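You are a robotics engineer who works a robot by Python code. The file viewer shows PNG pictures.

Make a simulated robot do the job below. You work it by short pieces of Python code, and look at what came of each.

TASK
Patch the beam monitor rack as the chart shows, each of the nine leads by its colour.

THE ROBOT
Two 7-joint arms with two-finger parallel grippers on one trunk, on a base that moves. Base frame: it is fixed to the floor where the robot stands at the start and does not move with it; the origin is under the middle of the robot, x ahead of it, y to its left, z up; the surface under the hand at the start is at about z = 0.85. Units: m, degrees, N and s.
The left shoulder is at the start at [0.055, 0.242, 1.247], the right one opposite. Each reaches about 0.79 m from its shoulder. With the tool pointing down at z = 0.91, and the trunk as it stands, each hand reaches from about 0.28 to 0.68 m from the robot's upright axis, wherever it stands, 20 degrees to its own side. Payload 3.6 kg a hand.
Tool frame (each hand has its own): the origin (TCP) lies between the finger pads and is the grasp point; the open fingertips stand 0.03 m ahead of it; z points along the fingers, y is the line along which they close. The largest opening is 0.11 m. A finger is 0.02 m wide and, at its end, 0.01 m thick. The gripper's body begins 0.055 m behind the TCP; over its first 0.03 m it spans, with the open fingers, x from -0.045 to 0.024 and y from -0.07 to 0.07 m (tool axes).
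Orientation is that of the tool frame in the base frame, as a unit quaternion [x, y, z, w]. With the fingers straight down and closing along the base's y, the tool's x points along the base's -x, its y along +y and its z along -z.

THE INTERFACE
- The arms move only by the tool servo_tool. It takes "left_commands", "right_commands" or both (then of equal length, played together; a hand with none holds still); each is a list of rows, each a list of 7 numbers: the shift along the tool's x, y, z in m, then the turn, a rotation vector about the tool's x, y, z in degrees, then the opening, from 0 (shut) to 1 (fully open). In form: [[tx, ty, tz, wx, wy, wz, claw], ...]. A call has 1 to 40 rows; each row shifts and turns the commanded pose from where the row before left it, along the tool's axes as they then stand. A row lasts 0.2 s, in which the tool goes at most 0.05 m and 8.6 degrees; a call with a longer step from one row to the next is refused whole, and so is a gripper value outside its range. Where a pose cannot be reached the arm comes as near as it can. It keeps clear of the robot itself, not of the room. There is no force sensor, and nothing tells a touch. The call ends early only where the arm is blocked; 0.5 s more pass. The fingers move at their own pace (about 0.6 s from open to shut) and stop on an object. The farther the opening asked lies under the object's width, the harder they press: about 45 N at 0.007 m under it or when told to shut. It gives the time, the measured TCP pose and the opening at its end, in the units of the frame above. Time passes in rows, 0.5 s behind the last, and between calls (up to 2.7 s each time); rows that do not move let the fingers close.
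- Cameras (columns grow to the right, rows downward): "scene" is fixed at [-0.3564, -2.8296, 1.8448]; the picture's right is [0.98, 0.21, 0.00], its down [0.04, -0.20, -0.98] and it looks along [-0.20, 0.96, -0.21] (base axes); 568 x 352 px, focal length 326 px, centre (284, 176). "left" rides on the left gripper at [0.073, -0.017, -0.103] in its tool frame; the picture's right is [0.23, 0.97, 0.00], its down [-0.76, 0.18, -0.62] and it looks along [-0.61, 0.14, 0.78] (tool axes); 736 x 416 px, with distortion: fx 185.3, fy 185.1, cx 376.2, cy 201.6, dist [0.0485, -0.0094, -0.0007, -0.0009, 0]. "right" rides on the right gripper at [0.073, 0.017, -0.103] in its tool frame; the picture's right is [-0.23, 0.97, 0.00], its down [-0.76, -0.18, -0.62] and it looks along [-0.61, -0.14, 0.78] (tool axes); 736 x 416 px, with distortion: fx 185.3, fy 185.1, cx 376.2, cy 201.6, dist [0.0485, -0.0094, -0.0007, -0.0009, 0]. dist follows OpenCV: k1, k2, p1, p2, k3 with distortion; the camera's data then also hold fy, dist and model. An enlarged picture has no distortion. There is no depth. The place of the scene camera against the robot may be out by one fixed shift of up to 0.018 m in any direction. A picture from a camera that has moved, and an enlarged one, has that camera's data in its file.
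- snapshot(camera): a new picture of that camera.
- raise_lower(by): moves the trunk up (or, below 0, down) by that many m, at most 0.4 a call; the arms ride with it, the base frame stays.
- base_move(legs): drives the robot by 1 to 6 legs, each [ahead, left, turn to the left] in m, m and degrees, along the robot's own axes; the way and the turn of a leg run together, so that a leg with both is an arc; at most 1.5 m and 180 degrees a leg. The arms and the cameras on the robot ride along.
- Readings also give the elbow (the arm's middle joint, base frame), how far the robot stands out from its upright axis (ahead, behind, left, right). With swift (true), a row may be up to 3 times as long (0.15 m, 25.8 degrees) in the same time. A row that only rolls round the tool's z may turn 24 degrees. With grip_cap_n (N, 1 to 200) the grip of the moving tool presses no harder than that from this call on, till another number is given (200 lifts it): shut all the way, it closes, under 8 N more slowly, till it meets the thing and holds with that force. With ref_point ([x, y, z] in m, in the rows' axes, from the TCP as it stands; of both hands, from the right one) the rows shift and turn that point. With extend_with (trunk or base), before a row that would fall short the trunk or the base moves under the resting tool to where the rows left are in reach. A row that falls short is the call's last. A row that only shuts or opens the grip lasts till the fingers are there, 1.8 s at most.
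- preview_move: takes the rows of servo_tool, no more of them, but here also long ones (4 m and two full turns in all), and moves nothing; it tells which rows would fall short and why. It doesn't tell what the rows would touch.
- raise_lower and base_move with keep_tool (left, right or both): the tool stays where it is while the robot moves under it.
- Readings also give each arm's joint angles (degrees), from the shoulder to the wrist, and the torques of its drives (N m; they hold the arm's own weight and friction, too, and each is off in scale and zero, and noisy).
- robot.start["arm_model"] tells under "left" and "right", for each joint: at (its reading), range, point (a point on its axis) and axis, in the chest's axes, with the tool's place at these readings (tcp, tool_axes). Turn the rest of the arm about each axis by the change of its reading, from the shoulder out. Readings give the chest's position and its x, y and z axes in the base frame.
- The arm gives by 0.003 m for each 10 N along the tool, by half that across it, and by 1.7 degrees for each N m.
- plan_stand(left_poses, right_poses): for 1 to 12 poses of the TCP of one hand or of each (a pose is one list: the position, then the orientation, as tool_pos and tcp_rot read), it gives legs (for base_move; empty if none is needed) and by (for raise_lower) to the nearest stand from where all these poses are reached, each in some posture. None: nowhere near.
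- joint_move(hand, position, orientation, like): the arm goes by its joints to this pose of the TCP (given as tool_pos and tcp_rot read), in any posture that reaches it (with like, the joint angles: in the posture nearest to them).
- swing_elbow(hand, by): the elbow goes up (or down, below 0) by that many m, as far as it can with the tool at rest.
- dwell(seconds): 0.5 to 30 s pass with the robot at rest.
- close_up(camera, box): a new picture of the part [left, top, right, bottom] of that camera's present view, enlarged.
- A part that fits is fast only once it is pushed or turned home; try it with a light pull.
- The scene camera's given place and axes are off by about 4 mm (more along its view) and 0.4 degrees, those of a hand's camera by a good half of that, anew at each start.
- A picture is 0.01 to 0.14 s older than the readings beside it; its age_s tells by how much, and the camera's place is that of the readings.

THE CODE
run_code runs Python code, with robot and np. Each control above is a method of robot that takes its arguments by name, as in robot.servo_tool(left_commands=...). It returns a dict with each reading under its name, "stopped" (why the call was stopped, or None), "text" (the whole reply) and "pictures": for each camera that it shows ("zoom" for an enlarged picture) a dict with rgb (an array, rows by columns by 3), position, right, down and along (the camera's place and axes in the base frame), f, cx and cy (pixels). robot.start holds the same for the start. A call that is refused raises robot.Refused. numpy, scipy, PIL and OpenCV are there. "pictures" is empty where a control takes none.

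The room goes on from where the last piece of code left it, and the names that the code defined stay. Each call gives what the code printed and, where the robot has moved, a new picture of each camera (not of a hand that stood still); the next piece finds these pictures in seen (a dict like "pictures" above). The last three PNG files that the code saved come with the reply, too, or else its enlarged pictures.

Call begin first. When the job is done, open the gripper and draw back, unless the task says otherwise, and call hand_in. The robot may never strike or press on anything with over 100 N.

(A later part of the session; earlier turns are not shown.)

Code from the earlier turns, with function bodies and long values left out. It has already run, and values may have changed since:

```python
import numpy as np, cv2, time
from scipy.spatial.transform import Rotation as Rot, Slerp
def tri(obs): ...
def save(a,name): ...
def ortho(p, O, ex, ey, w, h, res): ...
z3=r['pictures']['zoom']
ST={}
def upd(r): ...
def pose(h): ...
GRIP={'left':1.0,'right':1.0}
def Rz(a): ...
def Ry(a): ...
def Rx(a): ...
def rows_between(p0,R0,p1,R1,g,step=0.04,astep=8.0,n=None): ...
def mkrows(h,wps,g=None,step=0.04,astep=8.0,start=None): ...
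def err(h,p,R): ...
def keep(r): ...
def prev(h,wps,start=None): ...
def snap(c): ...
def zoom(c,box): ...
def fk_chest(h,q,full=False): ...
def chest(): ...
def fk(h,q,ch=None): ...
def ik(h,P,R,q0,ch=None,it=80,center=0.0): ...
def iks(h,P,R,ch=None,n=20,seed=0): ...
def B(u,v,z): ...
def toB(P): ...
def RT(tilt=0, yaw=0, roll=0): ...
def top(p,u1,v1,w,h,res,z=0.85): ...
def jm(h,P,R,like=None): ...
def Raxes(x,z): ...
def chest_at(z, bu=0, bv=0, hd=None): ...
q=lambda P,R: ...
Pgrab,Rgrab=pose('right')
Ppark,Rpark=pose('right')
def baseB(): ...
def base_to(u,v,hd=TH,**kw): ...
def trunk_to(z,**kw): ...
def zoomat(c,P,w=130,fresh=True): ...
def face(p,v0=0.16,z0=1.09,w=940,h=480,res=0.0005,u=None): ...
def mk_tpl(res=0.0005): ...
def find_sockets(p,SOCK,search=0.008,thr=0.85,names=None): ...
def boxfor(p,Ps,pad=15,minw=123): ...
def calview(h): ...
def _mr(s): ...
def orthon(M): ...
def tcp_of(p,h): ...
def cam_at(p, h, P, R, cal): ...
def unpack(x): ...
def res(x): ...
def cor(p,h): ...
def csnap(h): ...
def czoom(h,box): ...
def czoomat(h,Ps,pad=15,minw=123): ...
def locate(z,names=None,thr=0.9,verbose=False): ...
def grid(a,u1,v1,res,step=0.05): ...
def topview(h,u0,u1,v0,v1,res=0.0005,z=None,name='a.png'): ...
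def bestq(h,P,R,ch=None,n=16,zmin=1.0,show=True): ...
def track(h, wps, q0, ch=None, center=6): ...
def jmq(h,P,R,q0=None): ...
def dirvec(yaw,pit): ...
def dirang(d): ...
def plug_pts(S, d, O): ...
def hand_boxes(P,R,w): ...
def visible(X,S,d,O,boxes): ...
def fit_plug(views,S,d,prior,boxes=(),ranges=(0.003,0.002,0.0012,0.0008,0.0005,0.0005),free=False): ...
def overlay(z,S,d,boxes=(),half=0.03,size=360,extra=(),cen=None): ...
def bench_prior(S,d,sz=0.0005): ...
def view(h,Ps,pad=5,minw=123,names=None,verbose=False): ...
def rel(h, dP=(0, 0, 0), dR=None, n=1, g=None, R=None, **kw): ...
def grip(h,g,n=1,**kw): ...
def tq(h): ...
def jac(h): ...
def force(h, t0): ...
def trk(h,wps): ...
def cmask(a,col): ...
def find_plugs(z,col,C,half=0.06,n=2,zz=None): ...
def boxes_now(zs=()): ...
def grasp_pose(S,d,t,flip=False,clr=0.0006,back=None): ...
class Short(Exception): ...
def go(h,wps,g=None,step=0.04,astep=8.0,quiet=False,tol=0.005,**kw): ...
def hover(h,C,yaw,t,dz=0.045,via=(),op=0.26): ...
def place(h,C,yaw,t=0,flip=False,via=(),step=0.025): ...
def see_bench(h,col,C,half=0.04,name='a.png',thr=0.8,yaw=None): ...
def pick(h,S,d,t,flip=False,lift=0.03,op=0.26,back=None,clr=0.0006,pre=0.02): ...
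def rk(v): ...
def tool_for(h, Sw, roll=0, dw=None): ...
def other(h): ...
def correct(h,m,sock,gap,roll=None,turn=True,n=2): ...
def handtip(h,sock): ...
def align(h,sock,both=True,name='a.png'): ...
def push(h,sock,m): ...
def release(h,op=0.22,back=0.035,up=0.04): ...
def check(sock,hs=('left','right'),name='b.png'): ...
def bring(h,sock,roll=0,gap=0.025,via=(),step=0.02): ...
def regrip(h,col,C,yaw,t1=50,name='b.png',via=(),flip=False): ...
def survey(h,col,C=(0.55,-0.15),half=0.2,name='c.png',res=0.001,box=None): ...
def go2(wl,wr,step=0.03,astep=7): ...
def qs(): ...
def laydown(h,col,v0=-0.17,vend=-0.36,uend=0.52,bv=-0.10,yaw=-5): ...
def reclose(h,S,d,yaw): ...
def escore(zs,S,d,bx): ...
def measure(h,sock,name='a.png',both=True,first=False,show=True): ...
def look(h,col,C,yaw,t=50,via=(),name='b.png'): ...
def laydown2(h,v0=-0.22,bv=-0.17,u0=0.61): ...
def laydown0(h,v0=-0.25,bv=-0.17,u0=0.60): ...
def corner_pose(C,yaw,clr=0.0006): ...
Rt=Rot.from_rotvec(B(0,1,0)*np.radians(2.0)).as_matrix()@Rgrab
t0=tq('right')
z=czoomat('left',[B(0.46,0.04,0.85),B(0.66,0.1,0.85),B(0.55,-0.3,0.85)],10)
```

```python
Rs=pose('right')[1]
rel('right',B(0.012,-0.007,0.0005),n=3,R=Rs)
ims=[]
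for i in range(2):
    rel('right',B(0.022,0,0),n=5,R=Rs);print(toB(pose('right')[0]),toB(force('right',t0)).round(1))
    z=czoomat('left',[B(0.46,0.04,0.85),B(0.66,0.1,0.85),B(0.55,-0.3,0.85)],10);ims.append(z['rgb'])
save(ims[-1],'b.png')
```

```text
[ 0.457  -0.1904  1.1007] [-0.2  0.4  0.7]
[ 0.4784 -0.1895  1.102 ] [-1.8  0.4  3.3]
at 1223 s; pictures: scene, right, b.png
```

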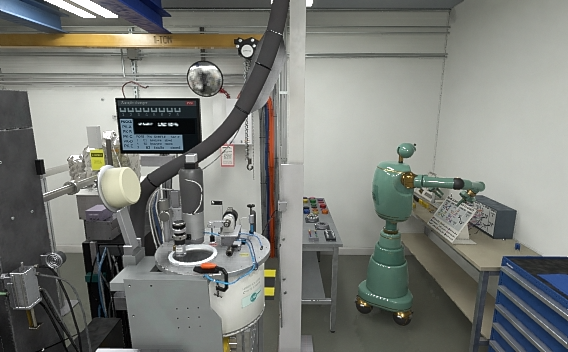

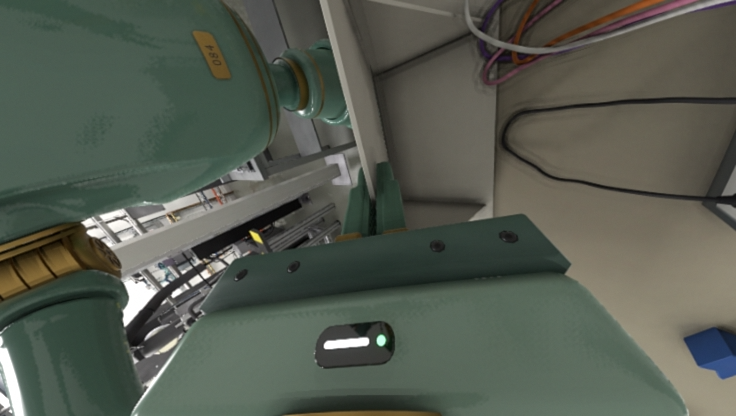

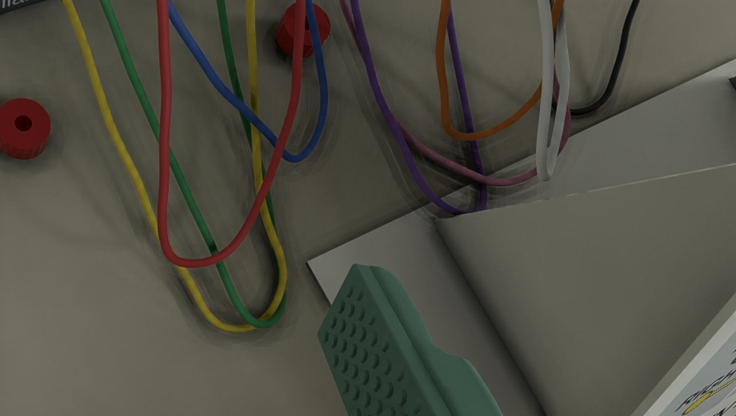

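```python
ims=[]
for i in range(2):
    rel('right',B(0.022,0.002,0.0002),n=5,R=Rs);print(toB(pose('right')[0]),toB(force('right',t0)).round(1))
    z=czoomat('left',[B(0.50,0.04,0.85),B(0.70,0.1,0.9),B(0.55,-0.3,0.85)],10);ims.append(z['rgb'])
save(ims[-1],'b.png')
z=zoom('scene',[425,195,505,265]);save(z['rgb'],'a.png')
```

```text
[ 0.4996 -0.188   1.1012] [-2.1  1.5  2.8]
[ 0.5224 -0.186   1.1022] [-2.8  2.4  2.7]
at 1226 s; pictures: scene, right, b.png, a.png
```

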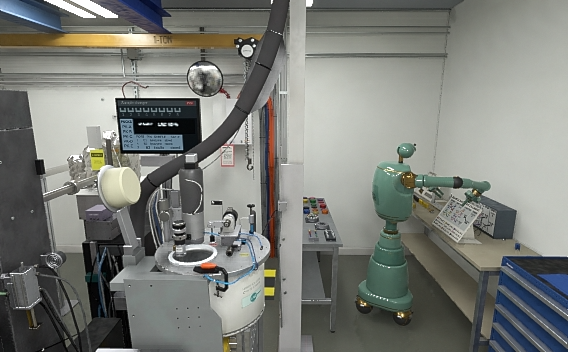

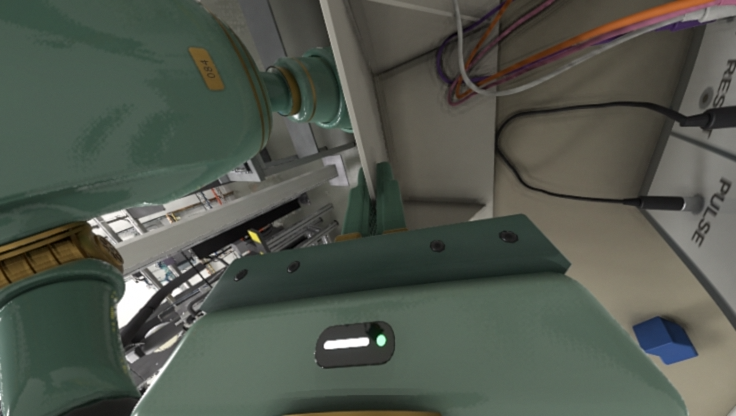

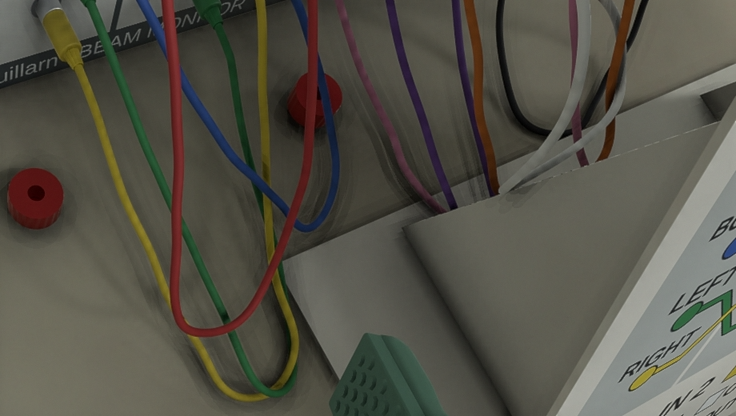

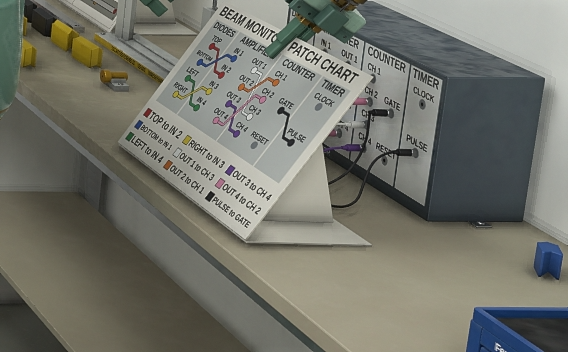

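```python
rel('right',B(0.001,0.001,-0.0003),dR=B(0,-1.7,0),n=4,R=Rs)
print(toB(pose('right')[0]),toB(force('right',t0)).round(1),np.degrees(Rot.from_matrix(pose('right')[1]@Rgrab.T).as_rotvec()).round(1))
r=keep(robot.servo_tool(right_commands=[[0,0,0,0,0,0,0.1],[0,0,0,0,0,0,0.25],[0,0,0,0,0,0,0.6]]));grip('right',1.0)
P,R=pose('right')
go('right',[(P+B(0.015,0,0.04),R),(P+B(0.02,0,0.12),R)],step=0.015)
zl=czoomat('left',[B(0.38,0.04,0.85),B(0.60,0.04,0.85),B(0.53,0.03,1.11),B(0.53,-0.39,1.11)],15)
zs=zoom('scene',[430,185,525,265]);save(np.hstack([z3['rgb'],zs['rgb']]),'a.png');save(zl['rgb'],'b.png')
```

```text
[ 0.5239 -0.1852  1.1015] [-1.9  1.6 -0.7] [ 0.   0.3 -0.1]
right at [ 0.5436 -0.1844  1.2205] err [ 0.2  0.7 -0.8] [0. 0. 0.] w 0.1102 q [ 110   14 -118   36  -94  145 -122]
at 1231 s; pictures: scene, right, a.png, b.png
```

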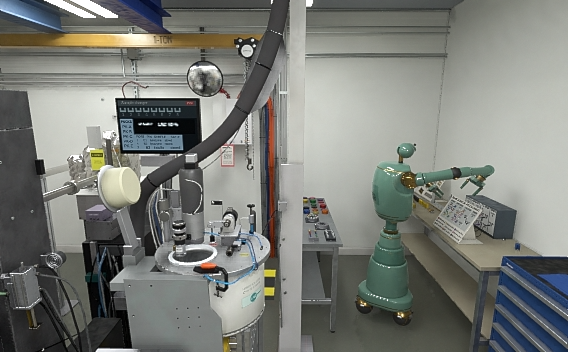

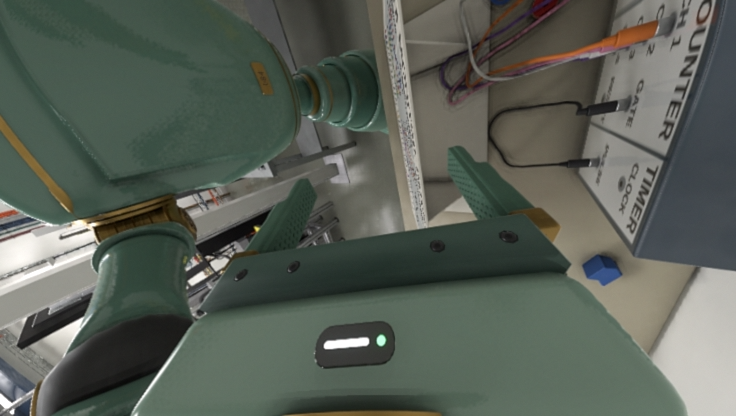

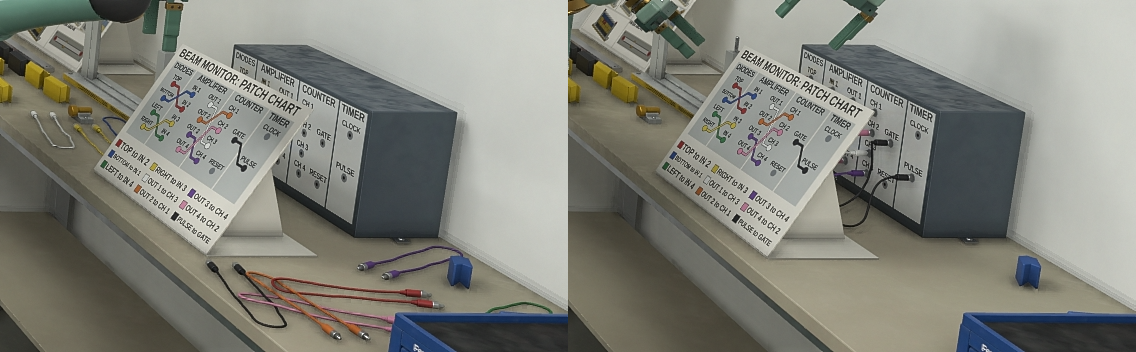

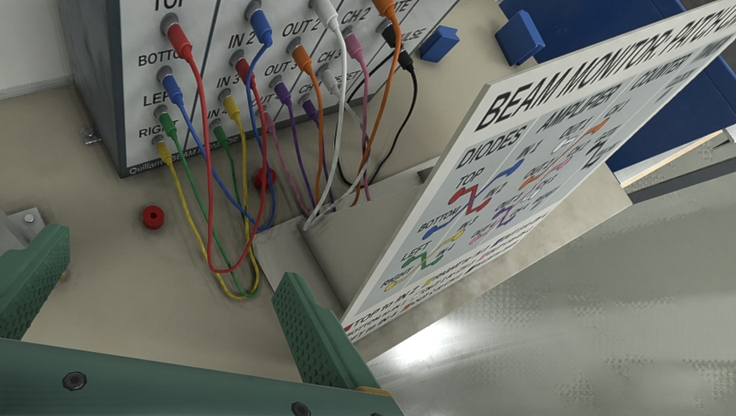

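```python
import inspect
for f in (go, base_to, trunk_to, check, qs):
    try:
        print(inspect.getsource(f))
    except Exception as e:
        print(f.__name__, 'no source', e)
print(qs())
```

```text
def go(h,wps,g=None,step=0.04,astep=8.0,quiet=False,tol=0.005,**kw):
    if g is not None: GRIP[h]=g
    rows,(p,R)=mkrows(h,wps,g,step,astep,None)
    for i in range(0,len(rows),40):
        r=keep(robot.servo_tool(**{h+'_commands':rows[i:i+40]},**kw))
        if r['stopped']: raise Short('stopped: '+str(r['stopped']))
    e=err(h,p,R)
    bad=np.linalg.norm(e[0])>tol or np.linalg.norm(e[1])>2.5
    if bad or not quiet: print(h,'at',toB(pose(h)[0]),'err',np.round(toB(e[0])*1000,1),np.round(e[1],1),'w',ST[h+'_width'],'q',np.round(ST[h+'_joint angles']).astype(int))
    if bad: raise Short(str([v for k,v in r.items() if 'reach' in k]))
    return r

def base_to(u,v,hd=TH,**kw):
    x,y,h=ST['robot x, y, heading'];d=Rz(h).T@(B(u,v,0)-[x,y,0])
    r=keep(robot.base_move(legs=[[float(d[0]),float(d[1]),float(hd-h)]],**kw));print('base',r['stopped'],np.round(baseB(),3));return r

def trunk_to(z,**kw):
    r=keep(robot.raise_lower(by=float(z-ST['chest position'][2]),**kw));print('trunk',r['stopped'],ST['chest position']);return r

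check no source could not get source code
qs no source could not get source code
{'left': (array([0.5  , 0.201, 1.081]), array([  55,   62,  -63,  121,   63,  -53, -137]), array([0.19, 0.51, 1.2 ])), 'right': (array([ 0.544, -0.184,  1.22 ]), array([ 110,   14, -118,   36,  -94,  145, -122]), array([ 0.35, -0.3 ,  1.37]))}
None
at 1231 s; pictures: none, as the robot has not moved
```

```python
try:
    go('left',[(B(0.46,0.25,1.2),RT(45,-10))])
except Exception as e:
    print('ERR',e)
trunk_to(1.42)
qs()
```

```text
left at [0.461  0.2506 1.2004] err [1.  0.6 0.4] [-0.  -0.  -0.6] w 0.1096 q [ 72  67 -58 135  84 -93 -97]
trunk None [0.0143, 0.0016, 1.418]
{'left': (array([0.461, 0.249, 1.318]), array([ 69,  65, -57, 132,  84, -93, -99]), array([0.18, 0.51, 1.37])), 'right': (array([ 0.541, -0.184,  1.342]), array([ 105,    4, -138,   15,  -95,  164, -149]), array([ 0.34, -0.25,  1.47]))}
at 1234 s; pictures: scene, right, left
```

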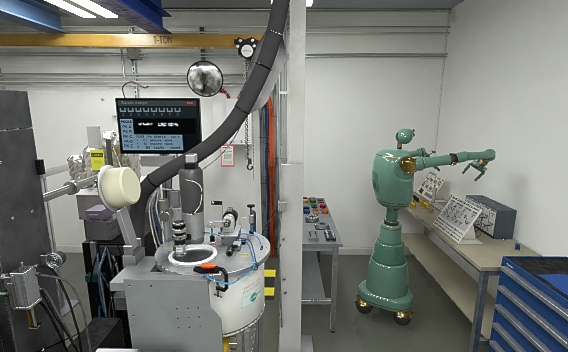

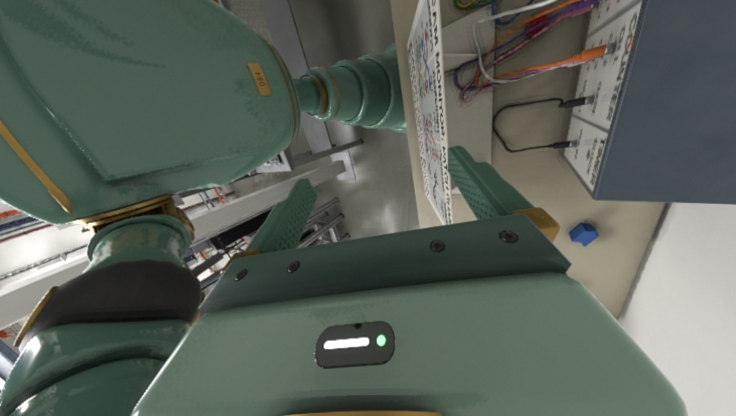

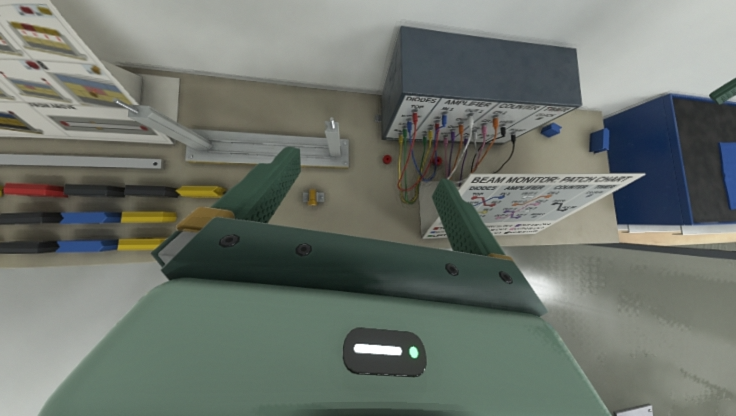

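```python
from PIL import Image
r=robot.close_up(camera='left',box=[380,80,560,215]); Image.fromarray(r['pictures']['zoom']['rgb']).save('fin1.png')
r=robot.close_up(camera='left',box=[410,150,660,260]); Image.fromarray(r['pictures']['zoom']['rgb']).save('fin2.png')
r=robot.close_up(camera='right',box=[440,0,660,170]); Image.fromarray(r['pictures']['zoom']['rgb']).save('fin3.png')
```

```text
at 1234 s; pictures: fin1.png, fin2.png, fin3.png
```

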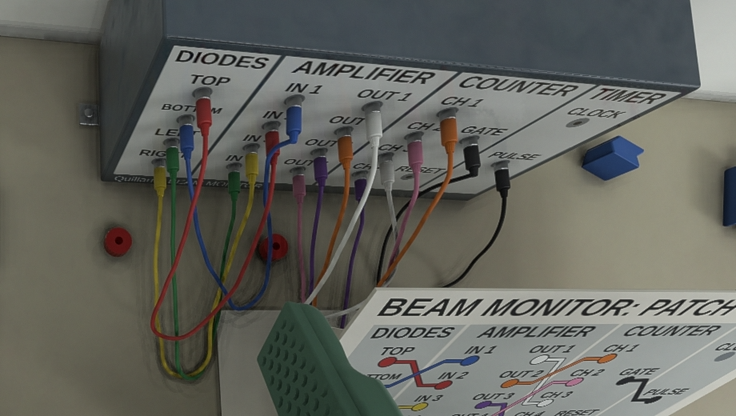

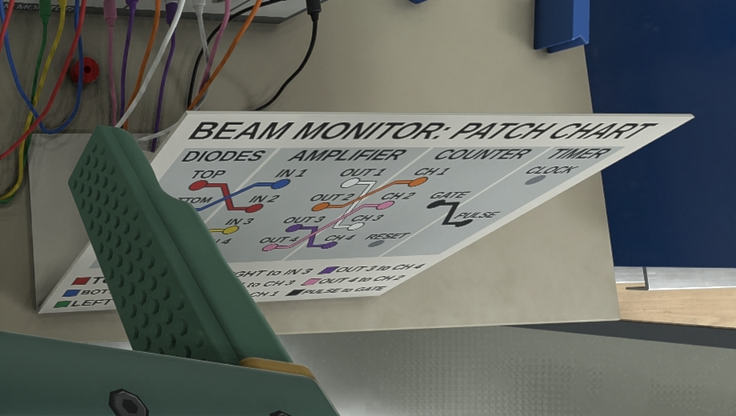

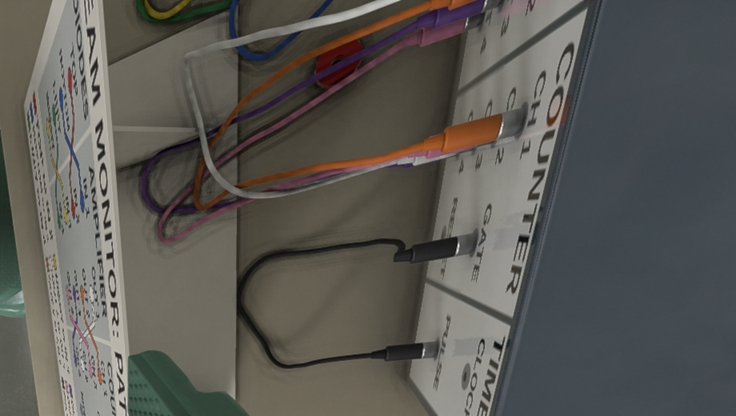

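```python
base_to(-0.08,0.0)
r=keep(robot.dwell(seconds=3))
qs()
print(ST['left_width'],ST['right_width'])
r=robot.close_up(camera='left',box=[370,50,550,185]); Image.fromarray(r['pictures']['zoom']['rgb']).save('fin1.png')
r=robot.close_up(camera='scene',box=[400,160,540,270]); Image.fromarray(r['pictures']['zoom']['rgb']).save('fin2.png')
```

```text
base None [-0.078  0.001 11.5  ]
{'left': (array([0.378, 0.249, 1.32 ]), array([ 69,  64, -57, 132,  84, -94, -99]), array([0.1 , 0.51, 1.37])), 'right': (array([ 0.458, -0.184,  1.342]), array([ 105,    4, -138,   16,  -95,  164, -149]), array([ 0.26, -0.25,  1.47]))}
0.1096 0.1102
at 1239 s; pictures: scene, right, left, fin1.png, fin2.png
```

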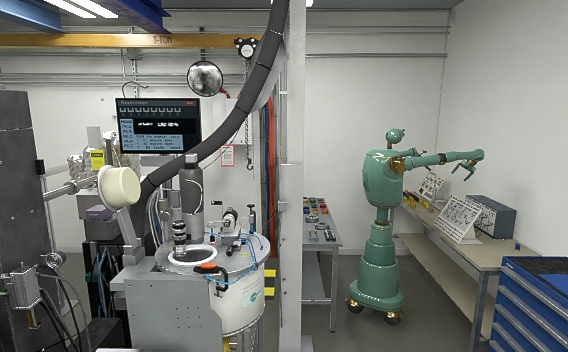

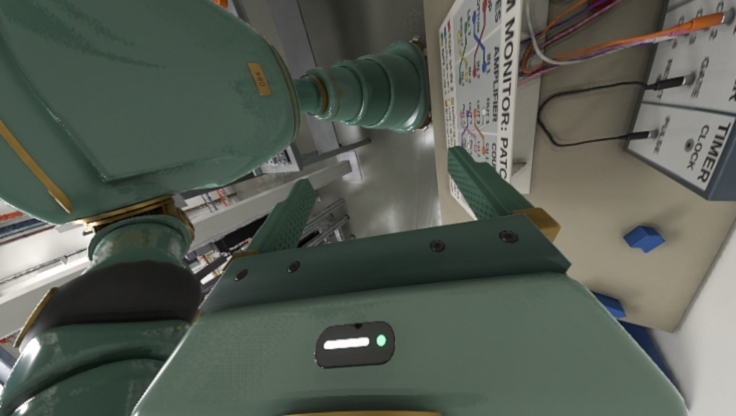

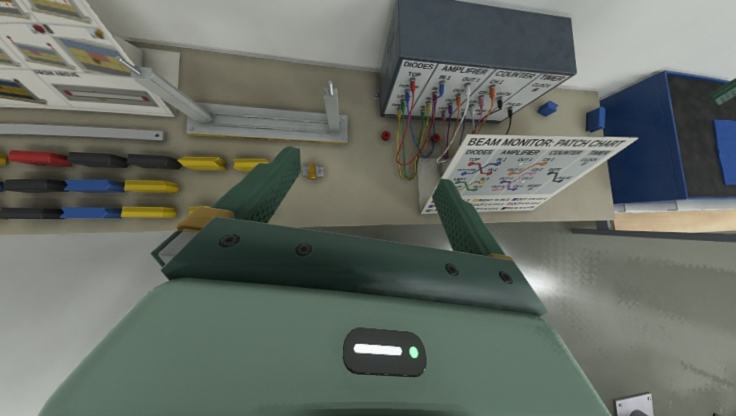

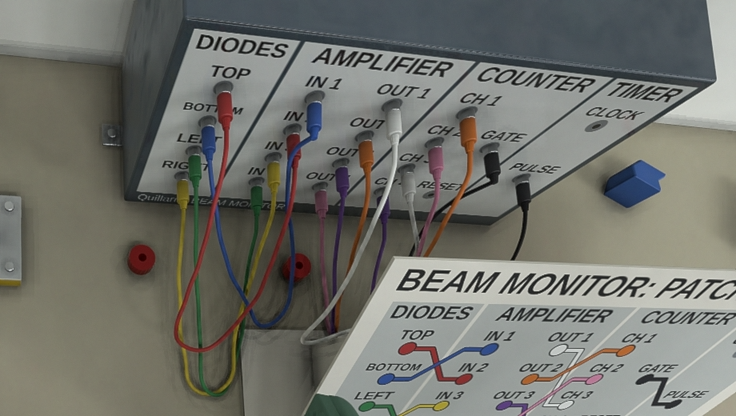

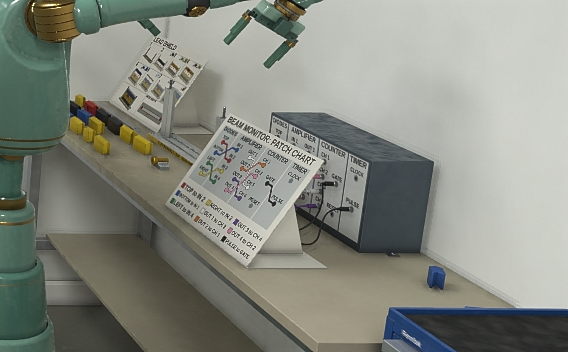

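Request:
hand_in()

```text
Handed in.
```

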